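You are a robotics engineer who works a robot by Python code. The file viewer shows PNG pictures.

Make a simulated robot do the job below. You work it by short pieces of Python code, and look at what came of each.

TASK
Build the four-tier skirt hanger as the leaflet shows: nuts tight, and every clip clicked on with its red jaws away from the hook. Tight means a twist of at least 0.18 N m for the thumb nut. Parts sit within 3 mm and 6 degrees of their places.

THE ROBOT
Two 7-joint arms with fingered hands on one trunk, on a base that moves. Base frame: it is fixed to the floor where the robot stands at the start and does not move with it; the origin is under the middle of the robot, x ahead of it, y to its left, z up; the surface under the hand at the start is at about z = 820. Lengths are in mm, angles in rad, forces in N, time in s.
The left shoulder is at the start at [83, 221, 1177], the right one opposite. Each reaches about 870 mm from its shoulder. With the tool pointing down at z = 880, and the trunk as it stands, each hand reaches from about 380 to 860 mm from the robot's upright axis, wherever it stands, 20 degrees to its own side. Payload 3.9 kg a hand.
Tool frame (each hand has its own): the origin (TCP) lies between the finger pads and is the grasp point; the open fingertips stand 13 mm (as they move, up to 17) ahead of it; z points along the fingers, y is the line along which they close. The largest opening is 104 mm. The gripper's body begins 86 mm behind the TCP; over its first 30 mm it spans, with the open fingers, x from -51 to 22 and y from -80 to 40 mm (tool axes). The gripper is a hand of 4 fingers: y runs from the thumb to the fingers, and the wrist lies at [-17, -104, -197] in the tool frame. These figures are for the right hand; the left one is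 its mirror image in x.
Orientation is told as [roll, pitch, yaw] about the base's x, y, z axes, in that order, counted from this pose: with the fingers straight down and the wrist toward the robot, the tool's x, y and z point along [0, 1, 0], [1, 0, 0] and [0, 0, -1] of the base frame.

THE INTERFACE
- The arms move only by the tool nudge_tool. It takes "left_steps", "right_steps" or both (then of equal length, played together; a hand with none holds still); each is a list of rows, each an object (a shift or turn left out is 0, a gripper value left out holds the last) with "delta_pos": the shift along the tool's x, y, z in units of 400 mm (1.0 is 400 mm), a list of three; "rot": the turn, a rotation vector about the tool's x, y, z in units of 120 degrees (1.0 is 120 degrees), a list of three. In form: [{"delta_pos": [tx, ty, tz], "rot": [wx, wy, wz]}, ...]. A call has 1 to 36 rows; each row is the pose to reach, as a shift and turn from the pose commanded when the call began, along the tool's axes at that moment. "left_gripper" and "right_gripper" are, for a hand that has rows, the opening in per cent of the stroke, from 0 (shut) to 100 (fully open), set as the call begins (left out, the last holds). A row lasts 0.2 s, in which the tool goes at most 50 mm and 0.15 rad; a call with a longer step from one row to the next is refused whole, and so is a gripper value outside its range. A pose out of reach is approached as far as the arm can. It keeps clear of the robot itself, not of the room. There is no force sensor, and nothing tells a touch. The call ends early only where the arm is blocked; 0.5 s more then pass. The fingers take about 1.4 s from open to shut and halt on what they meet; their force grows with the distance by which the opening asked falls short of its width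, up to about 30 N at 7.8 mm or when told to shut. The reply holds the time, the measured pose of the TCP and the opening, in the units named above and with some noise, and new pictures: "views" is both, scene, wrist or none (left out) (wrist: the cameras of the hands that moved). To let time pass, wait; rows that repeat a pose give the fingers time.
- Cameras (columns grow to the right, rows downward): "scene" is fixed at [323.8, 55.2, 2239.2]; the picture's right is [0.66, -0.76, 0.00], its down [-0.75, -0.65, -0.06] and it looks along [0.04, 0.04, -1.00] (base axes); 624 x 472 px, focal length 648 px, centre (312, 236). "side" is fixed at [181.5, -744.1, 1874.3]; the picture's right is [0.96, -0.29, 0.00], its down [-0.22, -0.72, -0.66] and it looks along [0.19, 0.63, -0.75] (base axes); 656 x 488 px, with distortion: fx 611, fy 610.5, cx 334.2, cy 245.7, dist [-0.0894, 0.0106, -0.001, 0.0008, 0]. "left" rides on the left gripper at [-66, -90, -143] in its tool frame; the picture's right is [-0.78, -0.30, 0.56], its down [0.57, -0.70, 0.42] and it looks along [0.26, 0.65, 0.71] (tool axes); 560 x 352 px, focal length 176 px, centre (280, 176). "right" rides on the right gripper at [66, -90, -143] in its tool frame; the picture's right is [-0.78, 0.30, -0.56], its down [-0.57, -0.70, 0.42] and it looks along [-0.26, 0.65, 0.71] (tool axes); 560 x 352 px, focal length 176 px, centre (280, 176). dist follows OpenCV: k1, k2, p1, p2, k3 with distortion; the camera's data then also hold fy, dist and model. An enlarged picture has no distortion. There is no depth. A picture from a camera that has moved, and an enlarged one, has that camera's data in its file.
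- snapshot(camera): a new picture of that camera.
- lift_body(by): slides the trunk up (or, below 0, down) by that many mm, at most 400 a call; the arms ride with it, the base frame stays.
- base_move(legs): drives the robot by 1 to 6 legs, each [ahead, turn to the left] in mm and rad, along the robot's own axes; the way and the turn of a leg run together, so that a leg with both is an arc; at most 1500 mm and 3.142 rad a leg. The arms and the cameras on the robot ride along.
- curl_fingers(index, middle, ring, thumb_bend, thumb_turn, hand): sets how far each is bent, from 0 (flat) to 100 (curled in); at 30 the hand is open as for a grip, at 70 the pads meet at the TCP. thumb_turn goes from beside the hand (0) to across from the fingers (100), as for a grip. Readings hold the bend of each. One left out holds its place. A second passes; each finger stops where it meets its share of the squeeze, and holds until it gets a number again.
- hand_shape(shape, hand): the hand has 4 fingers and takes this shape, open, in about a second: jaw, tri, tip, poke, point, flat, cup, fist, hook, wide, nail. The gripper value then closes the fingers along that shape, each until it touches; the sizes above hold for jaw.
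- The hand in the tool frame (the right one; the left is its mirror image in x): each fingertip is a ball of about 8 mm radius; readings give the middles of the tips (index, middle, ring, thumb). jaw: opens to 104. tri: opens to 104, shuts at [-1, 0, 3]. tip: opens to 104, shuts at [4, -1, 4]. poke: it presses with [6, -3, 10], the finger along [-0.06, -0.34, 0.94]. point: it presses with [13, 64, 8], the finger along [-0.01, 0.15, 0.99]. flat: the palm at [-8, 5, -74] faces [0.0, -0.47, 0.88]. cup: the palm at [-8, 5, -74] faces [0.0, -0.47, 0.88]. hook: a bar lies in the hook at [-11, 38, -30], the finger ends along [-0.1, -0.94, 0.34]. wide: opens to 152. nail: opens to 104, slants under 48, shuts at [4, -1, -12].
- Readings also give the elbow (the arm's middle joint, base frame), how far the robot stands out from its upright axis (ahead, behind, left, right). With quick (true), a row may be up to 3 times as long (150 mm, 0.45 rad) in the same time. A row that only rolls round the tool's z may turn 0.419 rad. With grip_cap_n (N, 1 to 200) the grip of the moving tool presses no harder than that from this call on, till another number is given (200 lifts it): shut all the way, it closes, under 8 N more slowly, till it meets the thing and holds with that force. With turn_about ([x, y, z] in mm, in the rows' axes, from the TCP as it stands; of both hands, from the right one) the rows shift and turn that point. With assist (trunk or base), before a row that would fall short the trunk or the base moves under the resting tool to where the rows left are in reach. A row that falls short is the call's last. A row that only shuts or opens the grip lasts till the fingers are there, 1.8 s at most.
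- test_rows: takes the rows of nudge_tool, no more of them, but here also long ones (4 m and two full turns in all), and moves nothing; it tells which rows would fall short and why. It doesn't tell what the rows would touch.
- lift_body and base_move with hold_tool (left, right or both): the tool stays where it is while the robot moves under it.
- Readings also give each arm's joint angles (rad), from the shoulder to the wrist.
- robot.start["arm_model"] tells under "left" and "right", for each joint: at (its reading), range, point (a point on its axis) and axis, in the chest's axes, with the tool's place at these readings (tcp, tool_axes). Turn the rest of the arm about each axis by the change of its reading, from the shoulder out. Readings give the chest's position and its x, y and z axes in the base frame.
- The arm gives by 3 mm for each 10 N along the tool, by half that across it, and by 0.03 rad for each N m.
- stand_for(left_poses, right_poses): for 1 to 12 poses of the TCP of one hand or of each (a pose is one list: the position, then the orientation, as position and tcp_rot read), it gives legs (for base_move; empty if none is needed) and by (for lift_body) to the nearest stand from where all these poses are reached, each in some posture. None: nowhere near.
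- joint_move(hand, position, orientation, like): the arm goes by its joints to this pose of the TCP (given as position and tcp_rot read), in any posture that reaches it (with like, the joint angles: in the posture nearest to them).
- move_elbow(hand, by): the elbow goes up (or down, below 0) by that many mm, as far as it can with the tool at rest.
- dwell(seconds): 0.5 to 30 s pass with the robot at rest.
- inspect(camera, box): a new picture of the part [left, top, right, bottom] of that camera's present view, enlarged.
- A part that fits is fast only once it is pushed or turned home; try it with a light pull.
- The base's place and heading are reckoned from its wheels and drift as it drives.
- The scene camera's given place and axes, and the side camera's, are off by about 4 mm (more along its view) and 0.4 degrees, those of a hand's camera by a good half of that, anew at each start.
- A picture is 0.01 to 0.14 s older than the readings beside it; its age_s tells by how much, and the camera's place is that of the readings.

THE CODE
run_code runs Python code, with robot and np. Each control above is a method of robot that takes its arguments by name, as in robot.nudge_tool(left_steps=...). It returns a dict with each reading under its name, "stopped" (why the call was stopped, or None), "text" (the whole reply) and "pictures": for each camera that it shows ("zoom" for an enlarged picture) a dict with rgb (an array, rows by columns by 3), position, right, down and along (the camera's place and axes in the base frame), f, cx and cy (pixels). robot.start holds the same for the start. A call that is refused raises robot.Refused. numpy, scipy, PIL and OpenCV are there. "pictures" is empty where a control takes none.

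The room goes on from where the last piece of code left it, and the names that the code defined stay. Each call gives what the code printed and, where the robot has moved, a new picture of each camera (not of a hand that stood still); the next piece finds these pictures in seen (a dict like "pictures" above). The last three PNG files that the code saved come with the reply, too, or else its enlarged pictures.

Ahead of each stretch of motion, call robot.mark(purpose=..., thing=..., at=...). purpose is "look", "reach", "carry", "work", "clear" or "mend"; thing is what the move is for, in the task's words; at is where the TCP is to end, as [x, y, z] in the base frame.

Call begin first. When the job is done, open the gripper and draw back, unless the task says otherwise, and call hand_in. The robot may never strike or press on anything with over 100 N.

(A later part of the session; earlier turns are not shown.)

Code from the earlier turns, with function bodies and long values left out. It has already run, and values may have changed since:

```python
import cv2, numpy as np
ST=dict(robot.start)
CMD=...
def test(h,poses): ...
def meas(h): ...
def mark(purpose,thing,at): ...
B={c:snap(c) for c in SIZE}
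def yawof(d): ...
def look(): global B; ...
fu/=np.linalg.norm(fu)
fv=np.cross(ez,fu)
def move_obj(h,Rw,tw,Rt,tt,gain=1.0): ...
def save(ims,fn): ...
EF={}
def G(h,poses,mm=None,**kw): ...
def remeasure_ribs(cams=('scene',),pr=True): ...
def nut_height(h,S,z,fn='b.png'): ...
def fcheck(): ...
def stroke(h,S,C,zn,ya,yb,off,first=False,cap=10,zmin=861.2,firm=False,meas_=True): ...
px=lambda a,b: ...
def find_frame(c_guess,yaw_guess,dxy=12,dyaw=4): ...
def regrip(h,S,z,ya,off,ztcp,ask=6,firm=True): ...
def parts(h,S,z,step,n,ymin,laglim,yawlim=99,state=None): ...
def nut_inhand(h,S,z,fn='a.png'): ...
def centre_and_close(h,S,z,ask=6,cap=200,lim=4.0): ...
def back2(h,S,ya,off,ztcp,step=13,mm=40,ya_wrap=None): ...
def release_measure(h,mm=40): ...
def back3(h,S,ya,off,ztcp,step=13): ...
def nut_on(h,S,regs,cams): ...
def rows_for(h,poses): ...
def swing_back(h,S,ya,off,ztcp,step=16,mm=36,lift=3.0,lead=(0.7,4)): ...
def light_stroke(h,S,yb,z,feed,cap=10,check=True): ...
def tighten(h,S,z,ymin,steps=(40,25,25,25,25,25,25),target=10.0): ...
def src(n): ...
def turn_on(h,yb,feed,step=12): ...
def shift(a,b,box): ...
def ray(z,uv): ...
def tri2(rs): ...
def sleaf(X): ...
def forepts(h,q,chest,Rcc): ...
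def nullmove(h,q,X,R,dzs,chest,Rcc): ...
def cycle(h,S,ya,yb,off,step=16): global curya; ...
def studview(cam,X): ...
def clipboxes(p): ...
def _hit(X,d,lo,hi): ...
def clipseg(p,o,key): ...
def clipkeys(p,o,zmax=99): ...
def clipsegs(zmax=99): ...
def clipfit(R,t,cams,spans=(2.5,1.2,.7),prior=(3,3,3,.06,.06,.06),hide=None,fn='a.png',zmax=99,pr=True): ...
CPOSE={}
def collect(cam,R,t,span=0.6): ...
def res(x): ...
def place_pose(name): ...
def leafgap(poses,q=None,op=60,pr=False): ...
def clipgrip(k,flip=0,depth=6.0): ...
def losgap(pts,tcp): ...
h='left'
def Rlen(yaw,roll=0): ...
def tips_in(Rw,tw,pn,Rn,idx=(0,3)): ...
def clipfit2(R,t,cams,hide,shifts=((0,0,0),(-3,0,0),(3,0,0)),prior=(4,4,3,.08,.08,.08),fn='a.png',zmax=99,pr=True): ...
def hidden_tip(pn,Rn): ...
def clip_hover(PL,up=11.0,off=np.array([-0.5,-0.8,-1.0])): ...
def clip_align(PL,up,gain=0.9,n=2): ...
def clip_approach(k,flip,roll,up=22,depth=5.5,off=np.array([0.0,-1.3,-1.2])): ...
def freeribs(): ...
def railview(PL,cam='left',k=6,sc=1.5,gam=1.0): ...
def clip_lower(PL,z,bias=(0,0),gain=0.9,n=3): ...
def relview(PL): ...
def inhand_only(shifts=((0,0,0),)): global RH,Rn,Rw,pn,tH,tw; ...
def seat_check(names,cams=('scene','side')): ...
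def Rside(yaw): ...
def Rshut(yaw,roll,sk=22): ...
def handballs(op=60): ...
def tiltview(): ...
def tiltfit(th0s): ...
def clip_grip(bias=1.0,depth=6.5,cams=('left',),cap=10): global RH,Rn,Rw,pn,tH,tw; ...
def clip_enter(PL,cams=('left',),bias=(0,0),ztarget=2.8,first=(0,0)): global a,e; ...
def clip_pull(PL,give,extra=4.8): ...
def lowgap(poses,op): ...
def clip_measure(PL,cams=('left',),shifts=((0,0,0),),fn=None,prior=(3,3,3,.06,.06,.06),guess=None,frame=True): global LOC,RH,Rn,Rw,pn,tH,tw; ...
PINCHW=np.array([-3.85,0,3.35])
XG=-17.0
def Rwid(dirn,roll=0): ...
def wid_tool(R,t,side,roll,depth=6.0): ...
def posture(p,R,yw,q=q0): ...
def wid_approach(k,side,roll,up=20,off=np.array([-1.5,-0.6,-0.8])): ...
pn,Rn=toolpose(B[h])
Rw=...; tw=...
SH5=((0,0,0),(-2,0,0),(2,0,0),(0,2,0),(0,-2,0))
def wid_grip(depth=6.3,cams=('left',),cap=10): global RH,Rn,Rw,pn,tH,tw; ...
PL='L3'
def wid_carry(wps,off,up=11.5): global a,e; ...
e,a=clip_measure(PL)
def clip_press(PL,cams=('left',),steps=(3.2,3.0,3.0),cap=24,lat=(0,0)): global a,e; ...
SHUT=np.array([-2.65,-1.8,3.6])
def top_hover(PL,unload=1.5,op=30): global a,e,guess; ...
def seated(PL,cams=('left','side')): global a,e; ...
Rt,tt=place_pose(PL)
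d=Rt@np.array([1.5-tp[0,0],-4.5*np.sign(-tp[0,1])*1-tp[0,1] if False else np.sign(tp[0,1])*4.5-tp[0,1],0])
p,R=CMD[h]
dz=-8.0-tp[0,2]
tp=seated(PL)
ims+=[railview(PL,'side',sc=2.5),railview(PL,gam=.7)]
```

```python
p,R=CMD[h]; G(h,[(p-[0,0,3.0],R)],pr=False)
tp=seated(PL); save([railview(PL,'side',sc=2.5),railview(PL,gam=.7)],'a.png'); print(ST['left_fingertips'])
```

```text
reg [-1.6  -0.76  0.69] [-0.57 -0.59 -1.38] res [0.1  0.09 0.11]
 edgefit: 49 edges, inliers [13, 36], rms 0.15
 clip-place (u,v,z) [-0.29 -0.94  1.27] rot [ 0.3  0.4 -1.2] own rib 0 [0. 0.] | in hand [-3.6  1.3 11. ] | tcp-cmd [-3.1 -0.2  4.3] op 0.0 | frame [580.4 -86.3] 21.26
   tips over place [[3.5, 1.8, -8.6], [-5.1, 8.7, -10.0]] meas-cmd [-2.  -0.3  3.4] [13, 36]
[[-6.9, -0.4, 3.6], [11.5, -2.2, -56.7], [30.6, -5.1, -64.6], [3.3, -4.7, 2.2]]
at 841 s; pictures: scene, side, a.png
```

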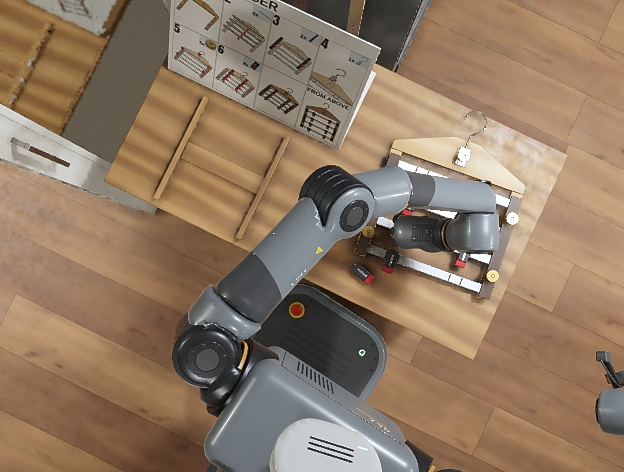

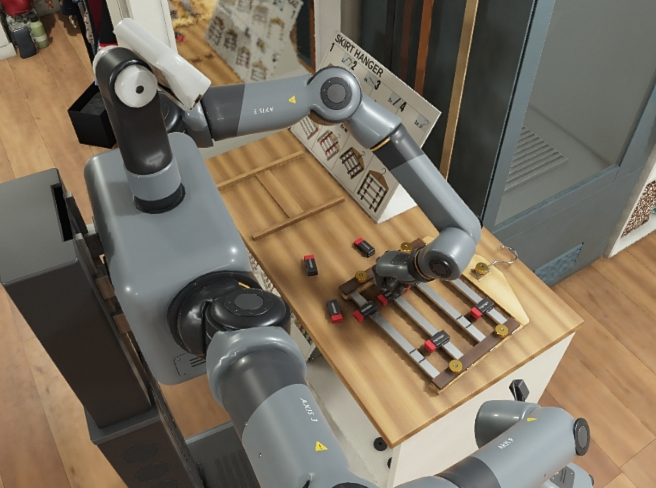

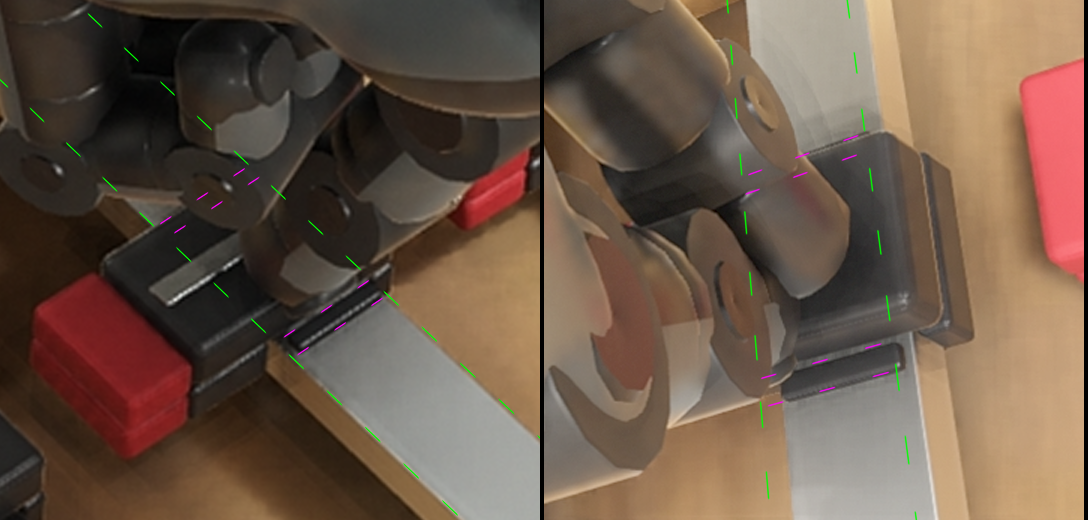

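```python
import inspect as _i
names=[k for k,v in globals().items() if callable(v) and getattr(v,'__module__',None) in (None,'__main__') or (callable(v) and hasattr(v,'__code__') and v.__code__.co_filename.startswith('<'))]
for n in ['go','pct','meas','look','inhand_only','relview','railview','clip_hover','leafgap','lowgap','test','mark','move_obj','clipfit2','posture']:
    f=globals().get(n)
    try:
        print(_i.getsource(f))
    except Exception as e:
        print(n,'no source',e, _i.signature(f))
print(PINCHW,SHUT,XG,CMD['left'][0],ST['left_fingertips'],ST['left_opening'])
print({k:(v[1].round(1),round(yawof(v[0][:,0]),1)) for k,v in CPOSE.items()})
```

```text
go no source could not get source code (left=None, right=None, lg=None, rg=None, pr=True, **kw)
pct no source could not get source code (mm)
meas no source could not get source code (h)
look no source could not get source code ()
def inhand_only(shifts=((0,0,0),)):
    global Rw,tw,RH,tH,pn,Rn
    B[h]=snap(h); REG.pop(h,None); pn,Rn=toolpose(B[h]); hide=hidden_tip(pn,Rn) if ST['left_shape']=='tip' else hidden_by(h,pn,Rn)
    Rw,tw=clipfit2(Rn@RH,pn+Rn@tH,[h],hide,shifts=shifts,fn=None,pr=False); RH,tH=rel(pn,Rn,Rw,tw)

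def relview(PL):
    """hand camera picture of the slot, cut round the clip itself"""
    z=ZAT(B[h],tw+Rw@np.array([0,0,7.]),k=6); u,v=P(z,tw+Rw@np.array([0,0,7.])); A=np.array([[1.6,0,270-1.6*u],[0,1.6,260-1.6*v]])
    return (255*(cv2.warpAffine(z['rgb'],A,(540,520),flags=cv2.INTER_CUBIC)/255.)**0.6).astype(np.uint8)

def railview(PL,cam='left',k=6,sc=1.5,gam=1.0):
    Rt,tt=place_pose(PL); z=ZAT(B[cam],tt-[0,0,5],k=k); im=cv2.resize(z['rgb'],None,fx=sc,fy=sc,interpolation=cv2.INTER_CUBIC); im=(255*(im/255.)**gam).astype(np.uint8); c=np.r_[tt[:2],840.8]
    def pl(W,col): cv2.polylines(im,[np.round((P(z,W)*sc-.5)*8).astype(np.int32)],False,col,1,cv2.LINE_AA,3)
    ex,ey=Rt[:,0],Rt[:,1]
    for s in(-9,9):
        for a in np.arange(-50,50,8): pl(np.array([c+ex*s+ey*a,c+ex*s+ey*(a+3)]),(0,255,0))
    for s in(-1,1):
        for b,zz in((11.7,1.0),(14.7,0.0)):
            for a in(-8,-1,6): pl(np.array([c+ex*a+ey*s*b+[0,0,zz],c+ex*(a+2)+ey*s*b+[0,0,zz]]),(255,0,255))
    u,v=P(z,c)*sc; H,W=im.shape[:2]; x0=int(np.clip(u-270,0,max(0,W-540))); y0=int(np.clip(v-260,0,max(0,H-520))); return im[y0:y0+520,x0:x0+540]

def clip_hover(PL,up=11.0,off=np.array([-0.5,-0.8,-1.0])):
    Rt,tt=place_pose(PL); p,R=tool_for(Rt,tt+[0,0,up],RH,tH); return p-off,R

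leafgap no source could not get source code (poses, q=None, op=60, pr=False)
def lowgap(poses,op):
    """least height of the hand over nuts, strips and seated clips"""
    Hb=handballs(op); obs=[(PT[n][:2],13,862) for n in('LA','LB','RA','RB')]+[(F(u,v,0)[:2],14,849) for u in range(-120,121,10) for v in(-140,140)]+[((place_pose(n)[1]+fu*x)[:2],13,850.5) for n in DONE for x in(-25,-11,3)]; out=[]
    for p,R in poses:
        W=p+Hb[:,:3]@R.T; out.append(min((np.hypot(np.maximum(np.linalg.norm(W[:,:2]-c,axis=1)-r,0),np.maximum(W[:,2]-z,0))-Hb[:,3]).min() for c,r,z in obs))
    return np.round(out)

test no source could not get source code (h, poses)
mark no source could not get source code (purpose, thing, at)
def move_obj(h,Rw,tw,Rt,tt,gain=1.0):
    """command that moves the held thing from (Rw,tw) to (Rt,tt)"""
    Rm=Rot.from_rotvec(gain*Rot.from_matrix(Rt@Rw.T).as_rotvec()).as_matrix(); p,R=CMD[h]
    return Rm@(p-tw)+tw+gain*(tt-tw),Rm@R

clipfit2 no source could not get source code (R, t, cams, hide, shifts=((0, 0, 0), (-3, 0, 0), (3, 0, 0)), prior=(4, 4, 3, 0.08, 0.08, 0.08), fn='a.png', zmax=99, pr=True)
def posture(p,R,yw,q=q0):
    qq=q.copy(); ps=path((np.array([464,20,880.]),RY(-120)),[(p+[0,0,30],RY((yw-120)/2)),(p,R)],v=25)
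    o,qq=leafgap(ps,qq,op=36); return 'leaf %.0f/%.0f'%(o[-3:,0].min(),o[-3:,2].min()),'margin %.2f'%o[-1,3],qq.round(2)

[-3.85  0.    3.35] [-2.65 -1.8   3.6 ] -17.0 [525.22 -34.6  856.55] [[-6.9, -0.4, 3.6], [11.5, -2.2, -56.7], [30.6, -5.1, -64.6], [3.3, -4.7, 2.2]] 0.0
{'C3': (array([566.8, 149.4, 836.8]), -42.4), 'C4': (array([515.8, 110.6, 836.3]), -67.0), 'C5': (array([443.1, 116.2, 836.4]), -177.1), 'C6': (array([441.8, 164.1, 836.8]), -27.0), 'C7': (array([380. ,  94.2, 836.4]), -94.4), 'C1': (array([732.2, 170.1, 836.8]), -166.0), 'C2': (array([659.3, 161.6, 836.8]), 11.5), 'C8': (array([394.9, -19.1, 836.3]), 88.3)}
at 841 s; pictures: none, as the robot has not moved
```

```python
look()
print(B.keys())
save([B['scene']['rgb'],B['side']['rgb'],B['left']['rgb']],'a.png')
```

```text
dict_keys(['scene', 'side', 'left', 'right'])
at 844 s; pictures: a.png
```

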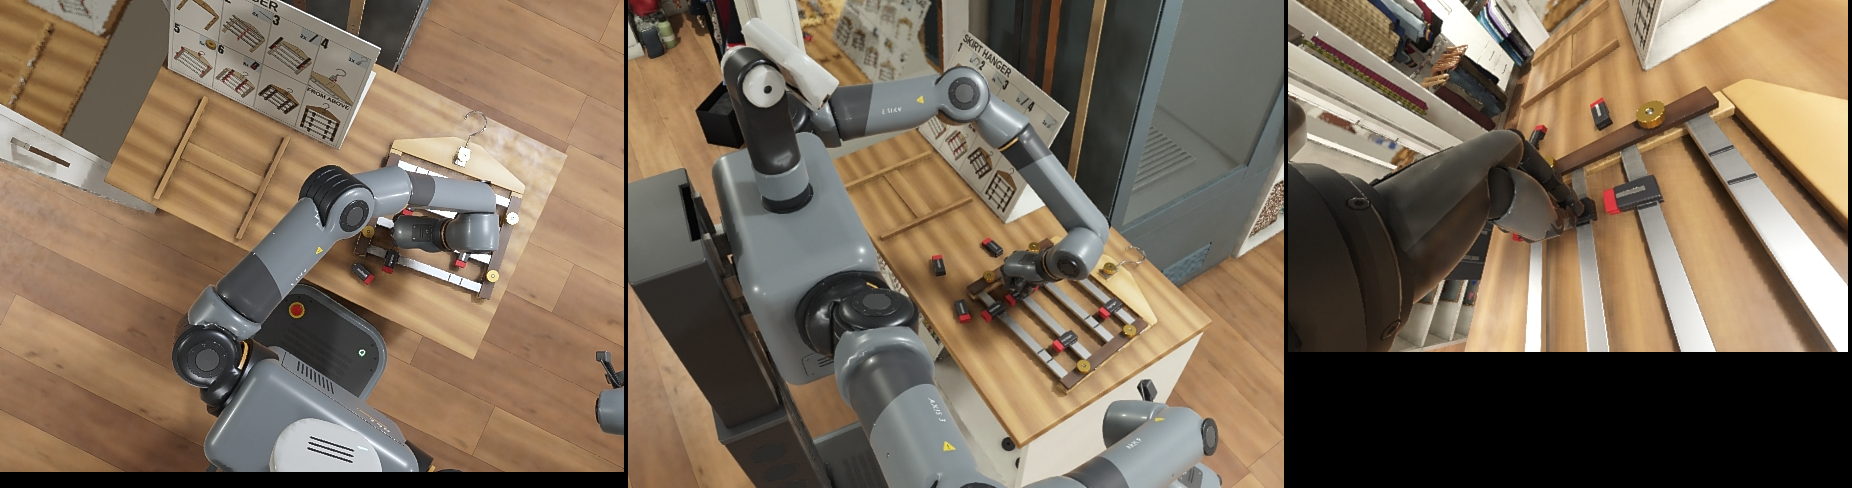

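```python
Rt,tt=place_pose(PL); p,R=CMD[h]
off=np.array([-1.5,-0.8,-0.5])
tgt=tt+Rt@np.array([XG,0,5.5])-R@PINCHW-off
print(p,tgt,(R.T@Rt).round(2))
top=p[2]+11
ps=[(p+[0,0,5],R),(p+[0,0,9],R),(np.r_[p[:2]*.85+tgt[:2]*.15,top],R),(np.r_[p[:2]*.5+tgt[:2]*.5,top],R),(np.r_[p[:2]*.15+tgt[:2]*.85,top],R),(np.r_[tgt[:2],top-3],R)]
print(lowgap(ps+[(tgt,R)],30),lowgap(ps+[(tgt,R)],26), top-tgt[2])
print(test(h,ps+[(tgt,R)])['text'][:200])
```

```text
[525.22 -34.6  856.55] [506.59 -38.19 846.94] [[-0.96  0.27 -0.02]
 [-0.27 -0.96 -0.02]
 [-0.02 -0.01  1.  ]]
[18. 21. 22. 18. 15. 12.  6.] [19. 22. 23. 20. 16. 13.  8.] 20.610456658913563
every row is in reach
left fingertips at the last pose, as now bent (base frame): [[510.0, -34.0, 843.0], [498.0, -47.0, 903.0], [485.0, -60.0, 910.0], [505.0, -44.0, 844.0]]
at 846 s; pictures: scene, side
```

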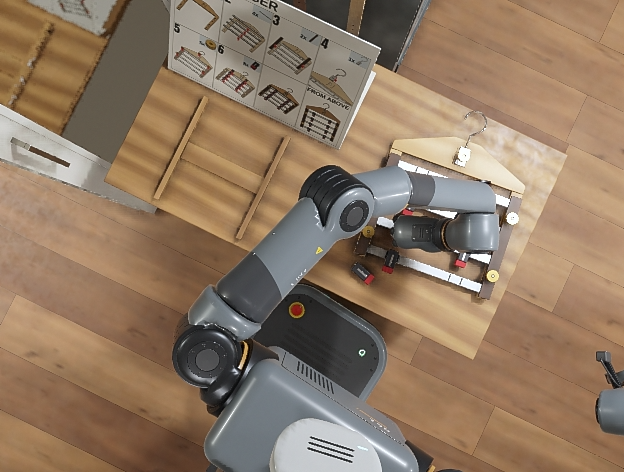

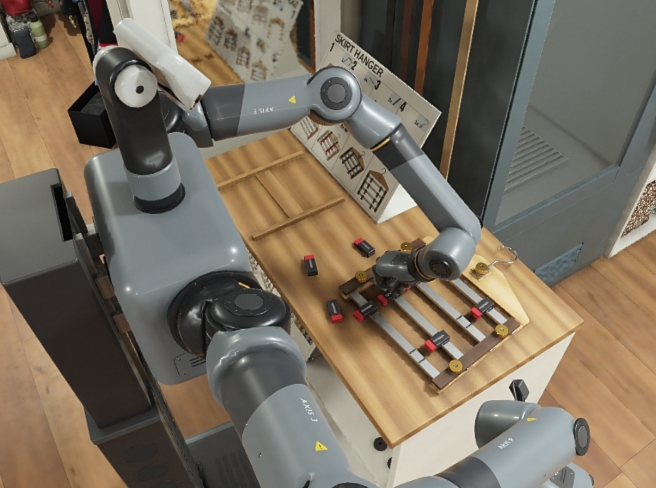

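```python
mark('work','clip',tgt)
G(h,ps[:2],pr=False)
G(h,ps[2:]+[ps[-1]],30,grip_cap_n=200,pr=False)
e,a=clip_measure(PL,guess=(Rt,tt),shifts=((0,0,0),(0,0,-1.5),(1.5,0,0)),fn='a.png'); tp=tips_in(Rt,tt,pn,Rn); print(tp.round(1).tolist(),ST['left_opening'])
save(list(EF['ims'])+[railview(PL,gam=.7),railview(PL,'side',sc=2.5)],'a.png')
```

```text
reg [-0.69 -0.92 -0.05] [ 0.36 -1.58  1.01] res [0.05 0.06 0.15]
 edgefit: 46 edges, inliers [46], rms 0.15
 clip-place (u,v,z) [ 0.05 -0.04 -0.17] rot [ 0.3 -0.6 -0.9] own rib 1 [-0.   -0.07] | in hand [-21.6  -5.2  15.5] | tcp-cmd [-2.4 -1.3 -0.3] op 29.1 | frame [580.5 -86.2] 21.23
[[-19.3, -22.1, -11.5], [-15.0, 25.1, -11.6]] 29.1
at 849 s; pictures: scene, left, side, a.png
```

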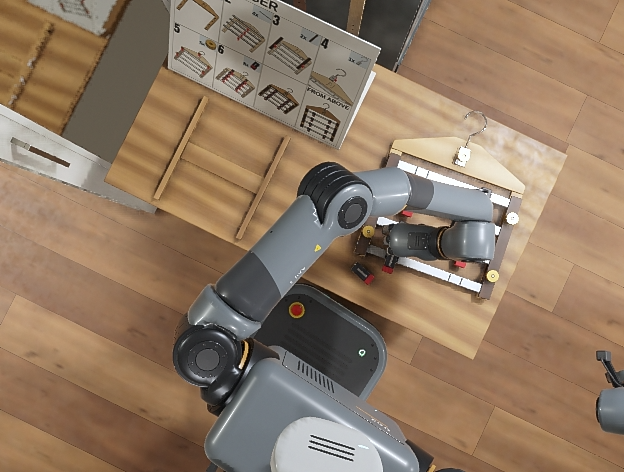

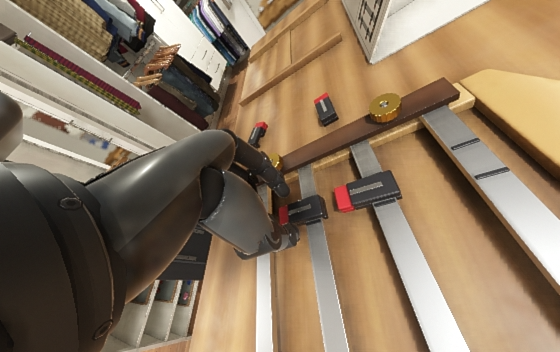

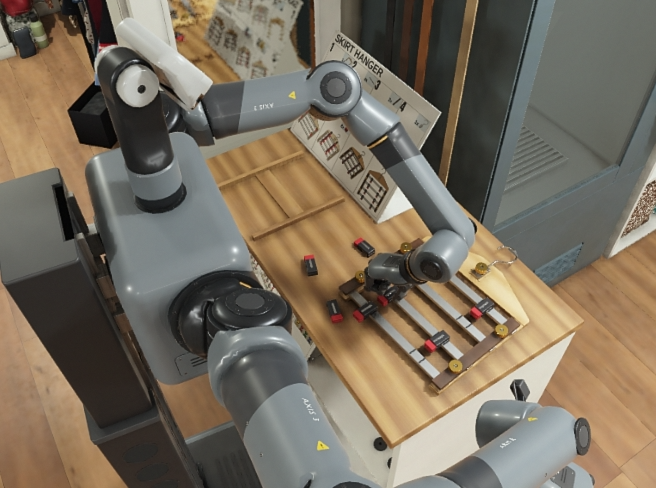

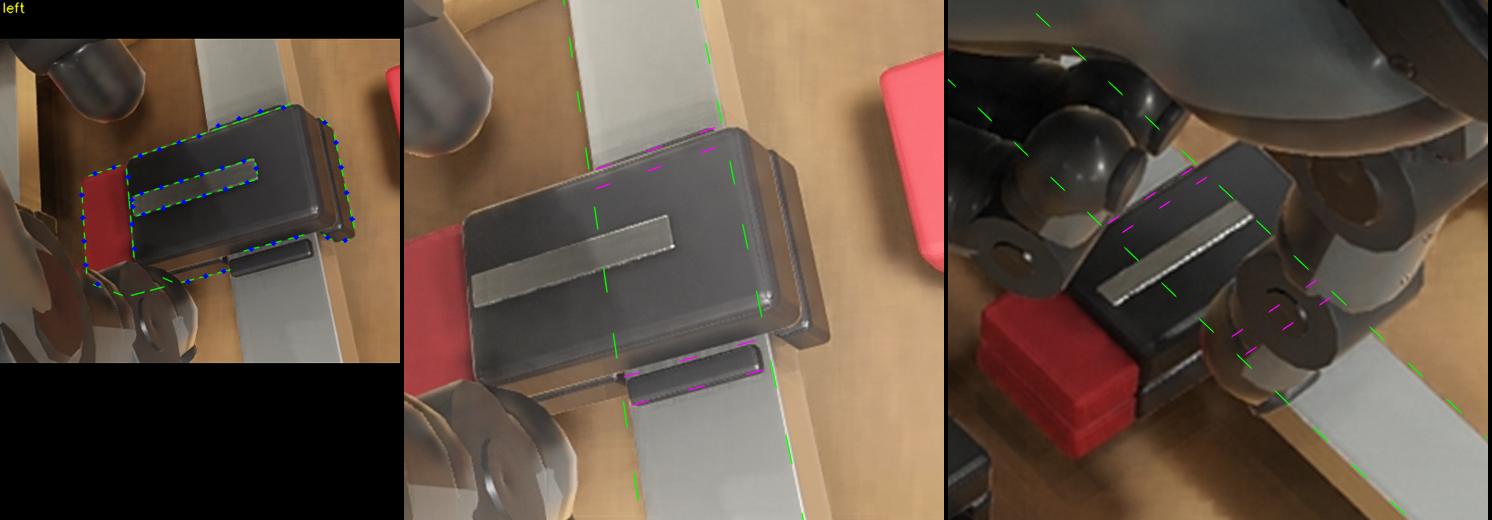

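```python
d=Rt@(np.array([XG-0.5,0,5.0])-tp.mean(0)); p,R=CMD[h]
ps=[(p+d*[s1,s1,s2],R) for s1,s2 in((.7,.3),(1,.7),(1,1))]
print(d.round(1),lowgap(ps,29))
G(h,ps,pr=False)
G(h,[ps[-1]]*4,0,grip_cap_n=16,pr=False)
e,a=clip_measure(PL,guess=(Rt,tt),fn=None); print(tips_in(Rt,tt,pn,Rn).round(1).tolist(),ST['left_opening'],(meas(h)[0]-CMD[h][0]).round(1))
save([relview(PL),railview(PL,'side',sc=2.5)],'a.png')
```

```text
[ -0.9   1.3 -16.5] [9. 8. 6.]
 reg [-0.95 -0.14  0.32] [ 0.98 -0.8   0.53] res [0.06 0.06 0.15]
 edgefit: 44 edges, inliers [43], rms 0.09
 clip-place (u,v,z) [-0.06 -0.17  0.01] rot [ 0.5 -0.8 -1.2] own rib 1 [-0.   -0.11] | in hand [-20.1  -6.3  -2. ] | tcp-cmd [-1.4 -0.9 -1. ] op 17.5 | frame [580.5 -86.2] 21.23
[[-17.3, -15.8, 5.0], [-16.6, 16.6, 3.6]] 17.5 [-1.5 -1.2 -2.5]
at 851 s; pictures: scene, left, side, a.png
```

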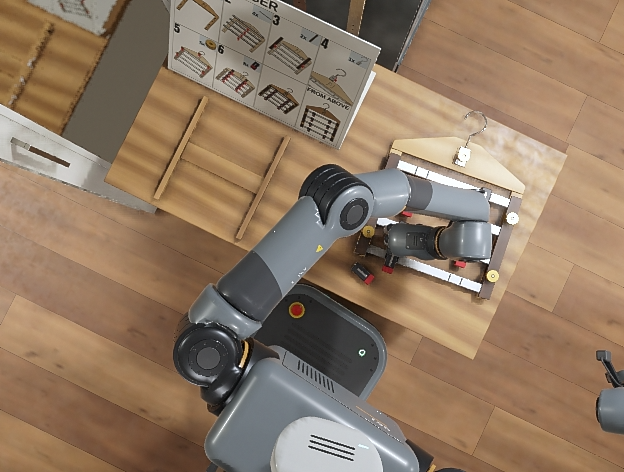

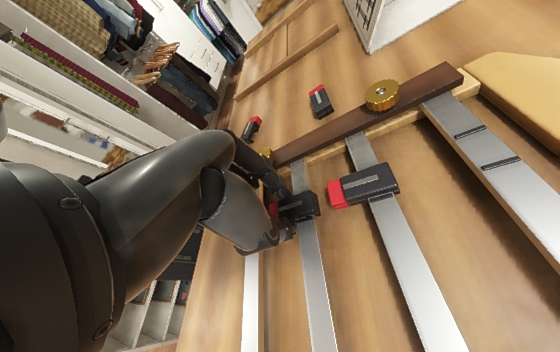

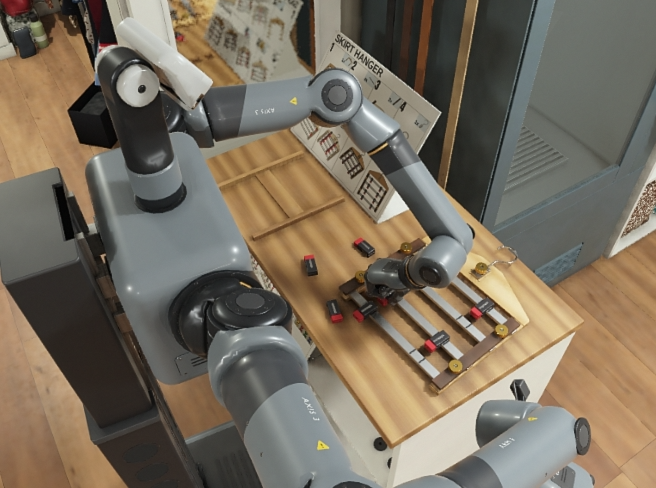

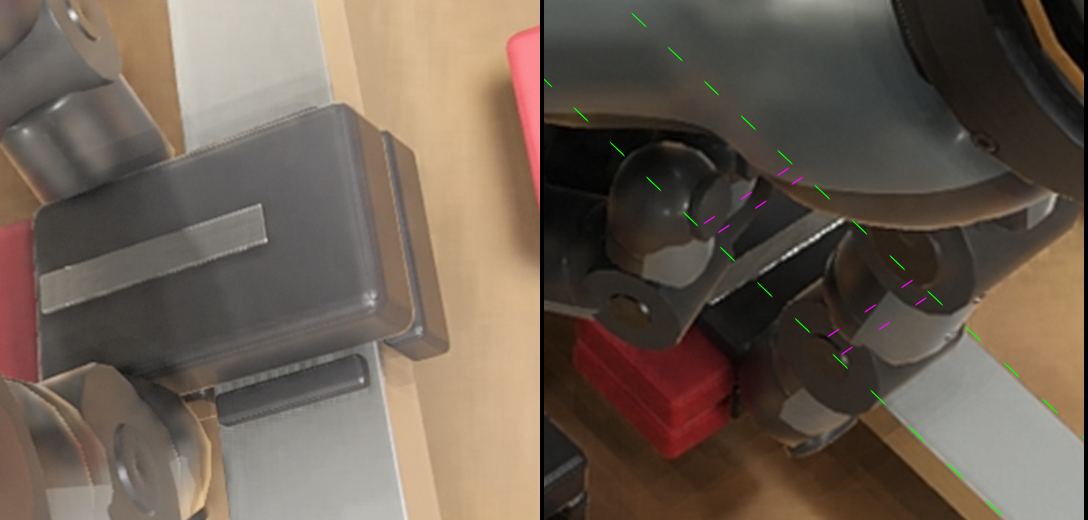

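```python
r_=clip_pull(PL,0.0,extra=5.0)
e,a=clip_measure(PL,guess=(Rw,tw),fn=None,frame=False); print(tips_in(Rt,tt,pn,Rn).round(1).tolist())
```

```text
pulled [-1.3  0.  -1.2] [-20.   -6.8  -1.8] 17.4 clip rose 4.7
 reg [-1.64 -1.24  0.4 ] [ 1.43 -1.44 -0.03] res [0.09 0.1  0.15]
 edgefit: 43 edges, inliers [43], rms 0.08
 clip-place (u,v,z) [-0.1   0.76  4.86] rot [ 0.1 -0.5 -2.3] own rib 1 [-0.   -0.12] | in hand [-20.   -6.8  -1.7] | tcp-cmd [-2.   0.3 -0.9] op 17.4 | frame [580.5 -86.2] 21.23
[[-17.4, -17.2, -0.1], [-16.7, 15.2, -1.6]]
at 852 s; pictures: scene, left, side, a.png
```

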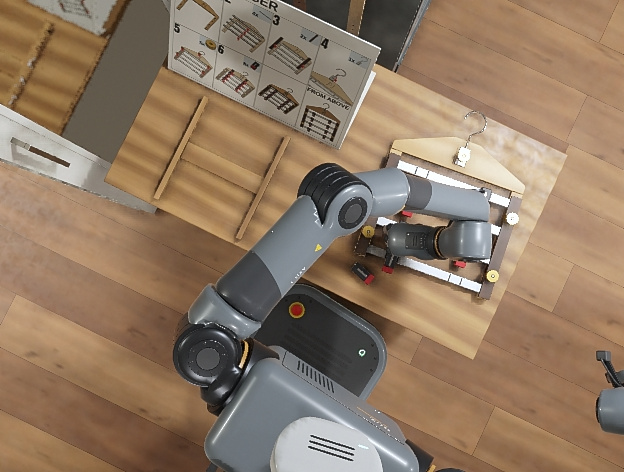

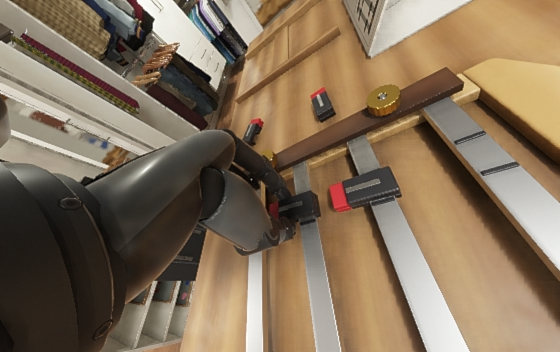

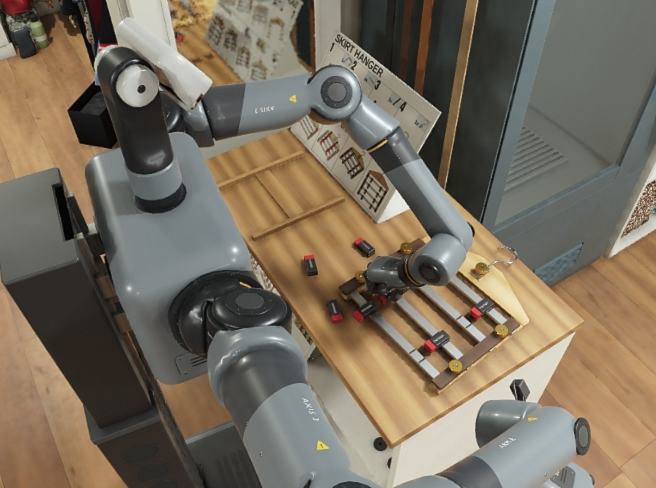

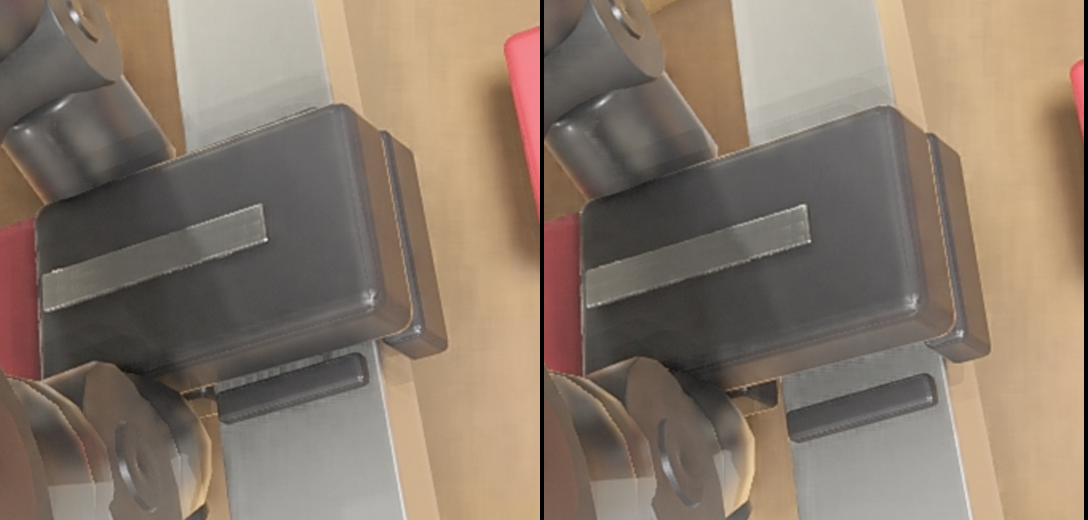

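```python
mark('mend','clip',CMD[h][0]-[0,0,5])
t1=move_obj(h,Rw,tw,Rt,tt+[0,0,15.0],gain=0.85); p,R=CMD[h]
ps=[(p+[0,0,4],R),(np.r_[(p[:2]+t1[0][:2])/2,t1[0][2]],t1[1]),(t1[0]+[0,0,1.5],t1[1])]
G(h,ps,pr=False)
e,a=clip_measure(PL,shifts=SH5,fn=None); print(tips_in(Rw,tw,pn,Rn).round(1).tolist())
save(list(EF['ims'])+[railview(PL,gam=.7),railview(PL,'side',sc=2.5)],'a.png')
```

```text
reg [-1.41 -1.54 -0.57] [ 0.3  -1.15  0.32] res [0.14 0.13 0.14]
 edgefit: 43 edges, inliers [43], rms 0.09
 clip-place (u,v,z) [-0.85 -0.28 16.18] rot [ 0.6  0.3 -2.5] own rib 1 [-0.   -0.17] | in hand [-19.3  -7.2  -1.7] | tcp-cmd [-2.4  0.4  0.4] op 17.3 | frame [580.4 -86.3] 21.22
[[-18.2, -15.7, 4.8], [-16.6, 16.1, 3.5]]
at 853 s; pictures: scene, left, side, a.png
```

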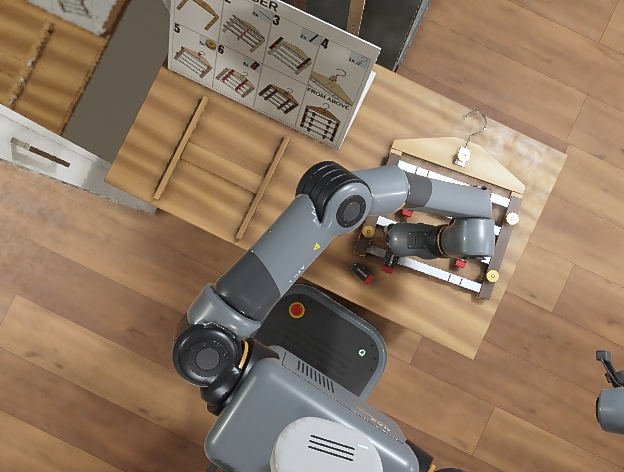

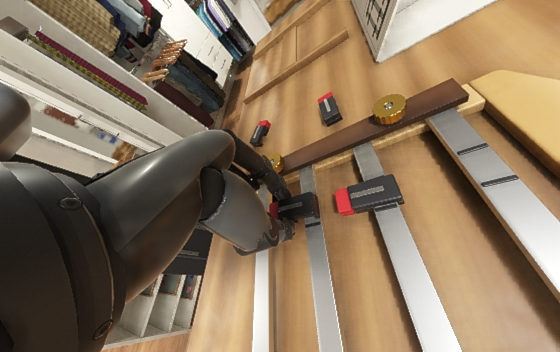

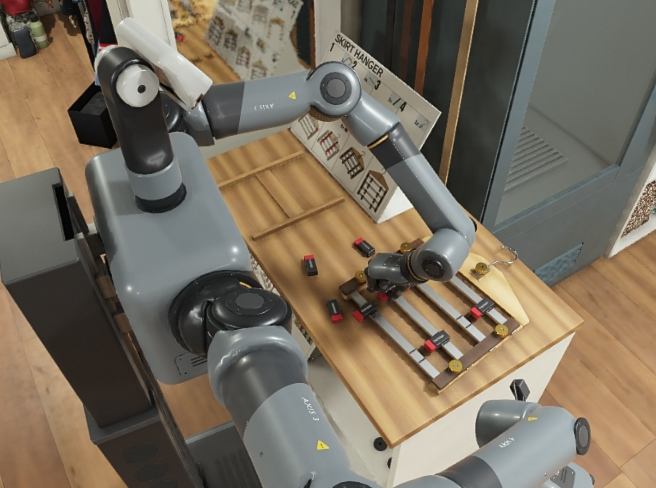

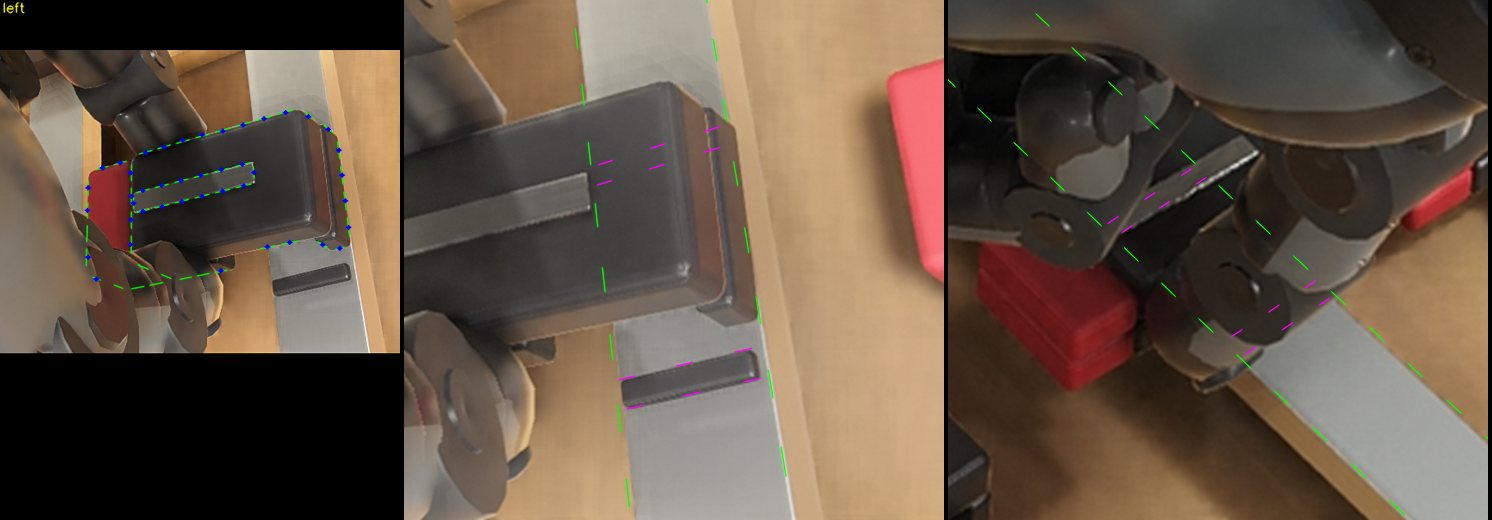

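```python
clip_align(PL,9.0,gain=.85)
e,a=clip_measure(PL,fn=None)
save([railview(PL,gam=.7),railview(PL,'side',sc=2.5)],'a.png')
```

```text
reg [-1.45 -0.35  0.33] [ 1.24 -1.32 -0.87] res [0.13 0.13 0.23]
 edgefit: 42 edges, inliers [42], rms 0.12
 clip-place (u,v,z) [ 0.05 -0.39  9.95] rot [0.1 0.7 1.4] own rib 1 [-0.   -0.22] | in hand [-20.1  -7.   -2.1] | tcp-cmd [-2.7 -0.7 -0.1] op 17.1 | frame [580.3 -86.3] 21.25
at 854 s; pictures: scene, left, side, a.png
```

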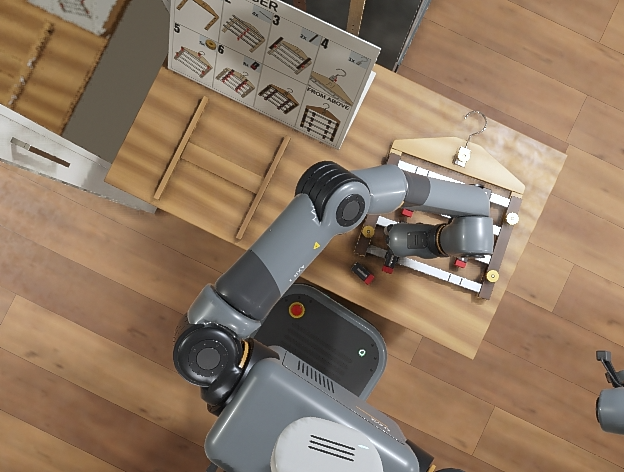

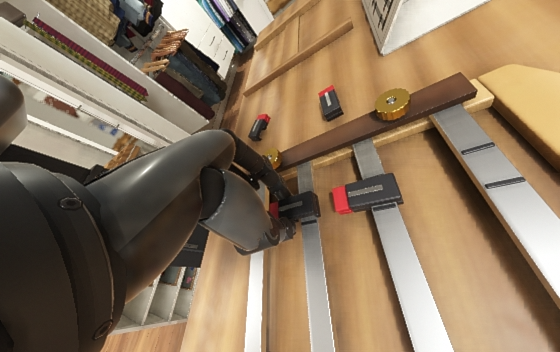

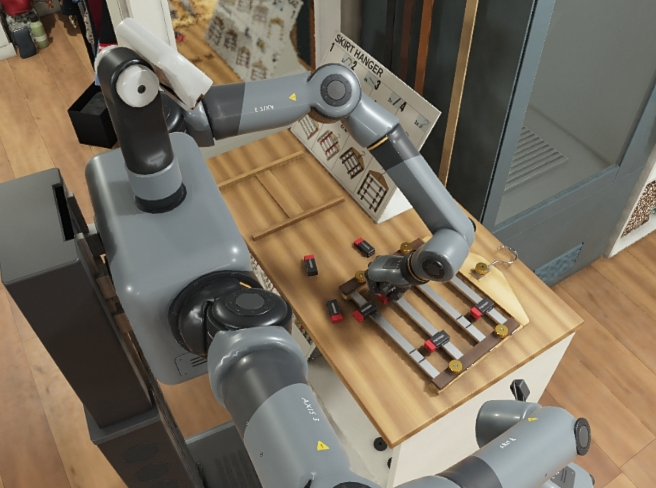

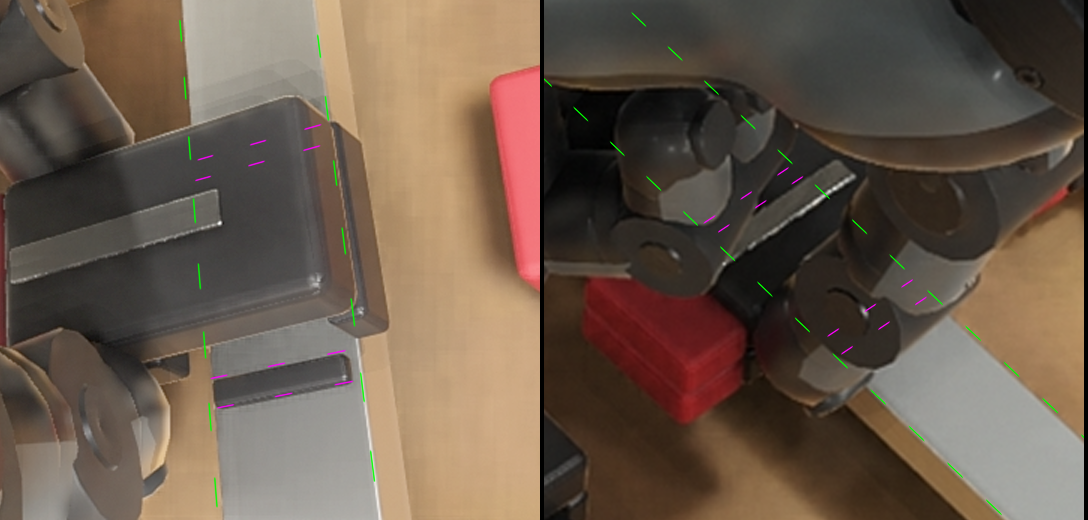

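```python
clip_lower(PL,5.8,gain=0.55,n=2)
e,a=clip_measure(PL,fn=None); ims=[railview(PL,gam=.7)]
if e[2]<7 and abs(a[2])<2.5:
    clip_lower(PL,2.6,bias=(e[0]*0.7,0),gain=0.7,n=2)
    e,a=clip_measure(PL,fn=None); ims+=[railview(PL,gam=.7)]
print((meas(h)[0]-CMD[h][0]).round(1))
save(ims,'a.png')
```

```text
reg [-1.68 -0.5   0.73] [-0.53 -0.31  1.01] res [0.02 0.08 0.12]
 edgefit: 42 edges, inliers [42], rms 0.12
 clip-place (u,v,z) [1.07 0.07 5.11] rot [-1.9  2.5  0.5] own rib 1 [-0.   -0.03] | in hand [-20.2  -7.   -1.4] | tcp-cmd [-1.9 -0.  -0.1] op 16.5 | frame [580.3 -86.3] 21.26
 reg [-1.81 -0.3  -0.06] [-0.59 -0.86 -0.38] res [0.07 0.05 0.06]
 edgefit: 41 edges, inliers [41], rms 0.07
 clip-place (u,v,z) [ 0.52 -0.05  3.22] rot [-0.3 -0.  -0.3] own rib 1 [-0.   -0.08] | in hand [-20.1  -7.1  -1.7] | tcp-cmd [-2.2 -0.1  0.1] op 15.6 | frame [580.4 -86.2] 21.25
[-3.   0.   0.4]
at 855 s; pictures: scene, left, side, a.png
```

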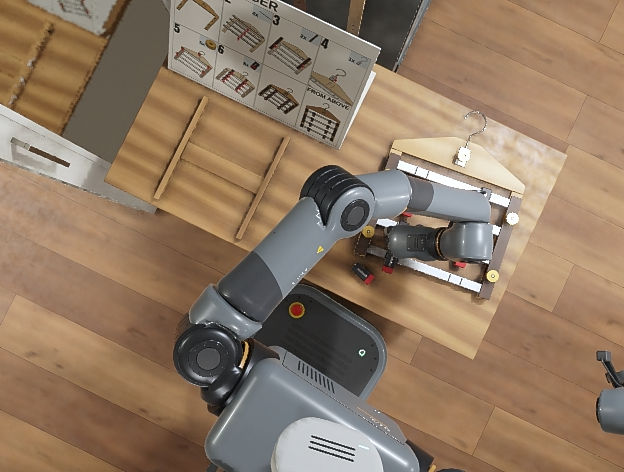

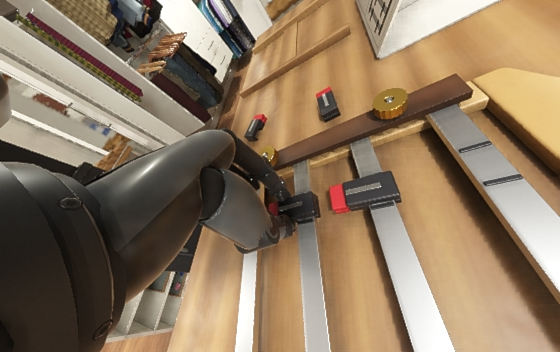

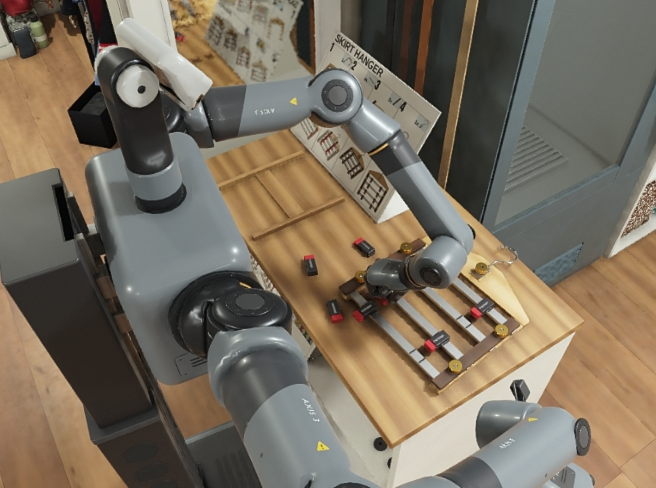

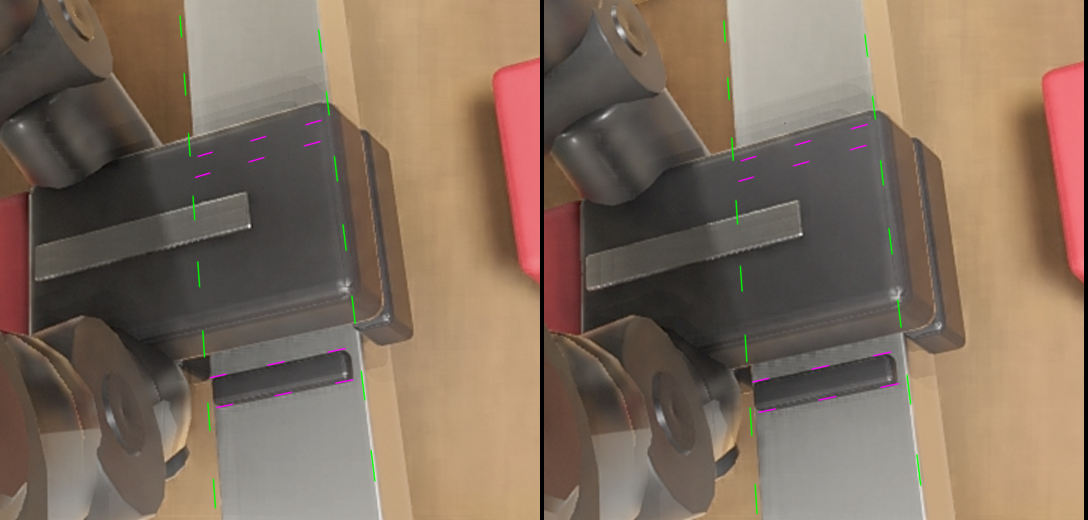

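```python
print(tips_in(Rw,tw,pn,Rn).round(1).tolist(),ST['left_fingertips'])
p,R=CMD[h]; G(h,[(p-[0,0,1.4],R),(p-[0,0,2.6],R)],pr=False)
e,a=clip_measure(PL,fn=None); ims=[railview(PL,gam=.7)]; print(tips_in(Rw,tw,pn,Rn).round(1).tolist(),(meas(h)[0]-CMD[h][0]).round(1))
save(ims+[railview(PL,'side',sc=2.5)],'a.png')
```

```text
[[-17.5, -12.9, 4.8], [-16.8, 13.9, 4.5]] [[-7.8, 10.8, 3.3], [11.2, -1.4, -56.4], [30.3, -3.9, -65.2], [0.4, -14.7, 2.2]]
 reg [-2.18 -0.18  0.08] [-0.55  0.15 -0.9 ] res [0.13 0.12 0.16]
 edgefit: 41 edges, inliers [41], rms 0.07
 clip-place (u,v,z) [ 0.46 -0.02  1.48] rot [ 0.1 -0.8 -0.1] own rib 1 [-0.   -0.15] | in hand [-20.1  -7.1  -2.1] | tcp-cmd [-2.1 -0.1  0.5] op 15.5 | frame [580.4 -86.2] 21.25
[[-17.5, -12.9, 5.1], [-16.8, 13.9, 4.6]] [-2.4  0.4  0.6]
at 856 s; pictures: scene, side, a.png
```

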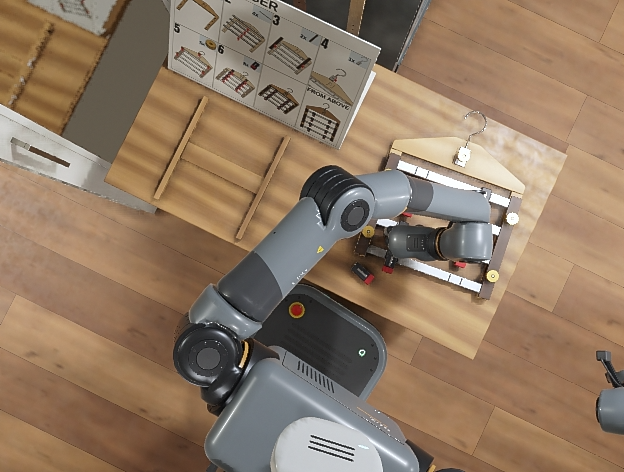

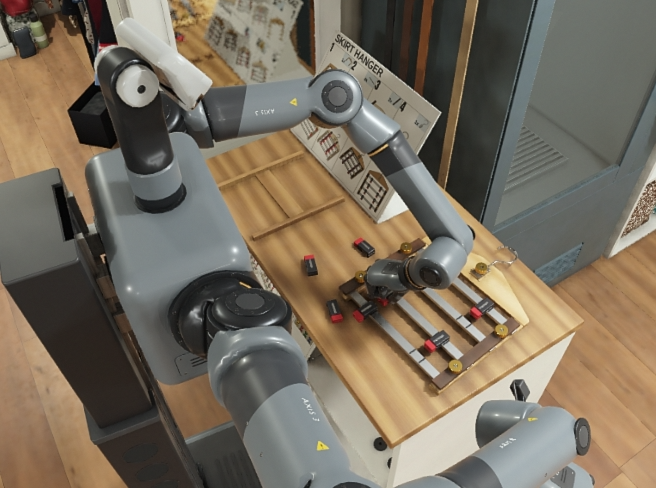

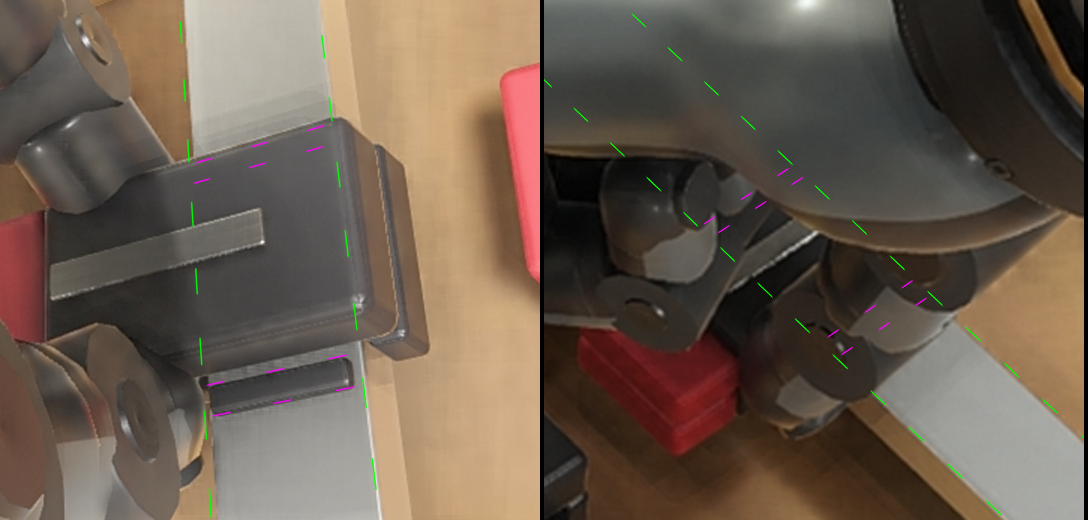

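```python
tp=top_hover(PL)
save([railview(PL,gam=.7),railview(PL,'side',sc=2.5)],'a.png')
```

```text
reg [-2.9  -0.61 -0.19] [-0.89 -0.72 -0.94] res [0.08 0.08 0.19]
 edgefit: 17 edges, inliers [17], rms 0.13
 clip-place (u,v,z) [-0.44 -0.04  1.65] rot [ 2.6 -2.2 -0.4] own rib 1 [-0.  -0.1] | in hand [-0.7 -1.8 15.3] | tcp-cmd [-2.6 -0.1 -0.4] op 0.0 | frame [580.3 -86.3] 21.3
 tips over place [[3.5, -6.9, -12.9], [1.5, 7.7, -13.4]] [[-7.0, 3.8, 4.2], [10.4, -2.5, -46.1], [29.2, -7.0, -54.1], [-0.4, -9.3, 3.4]]
at 858 s; pictures: scene, left, side, a.png
```

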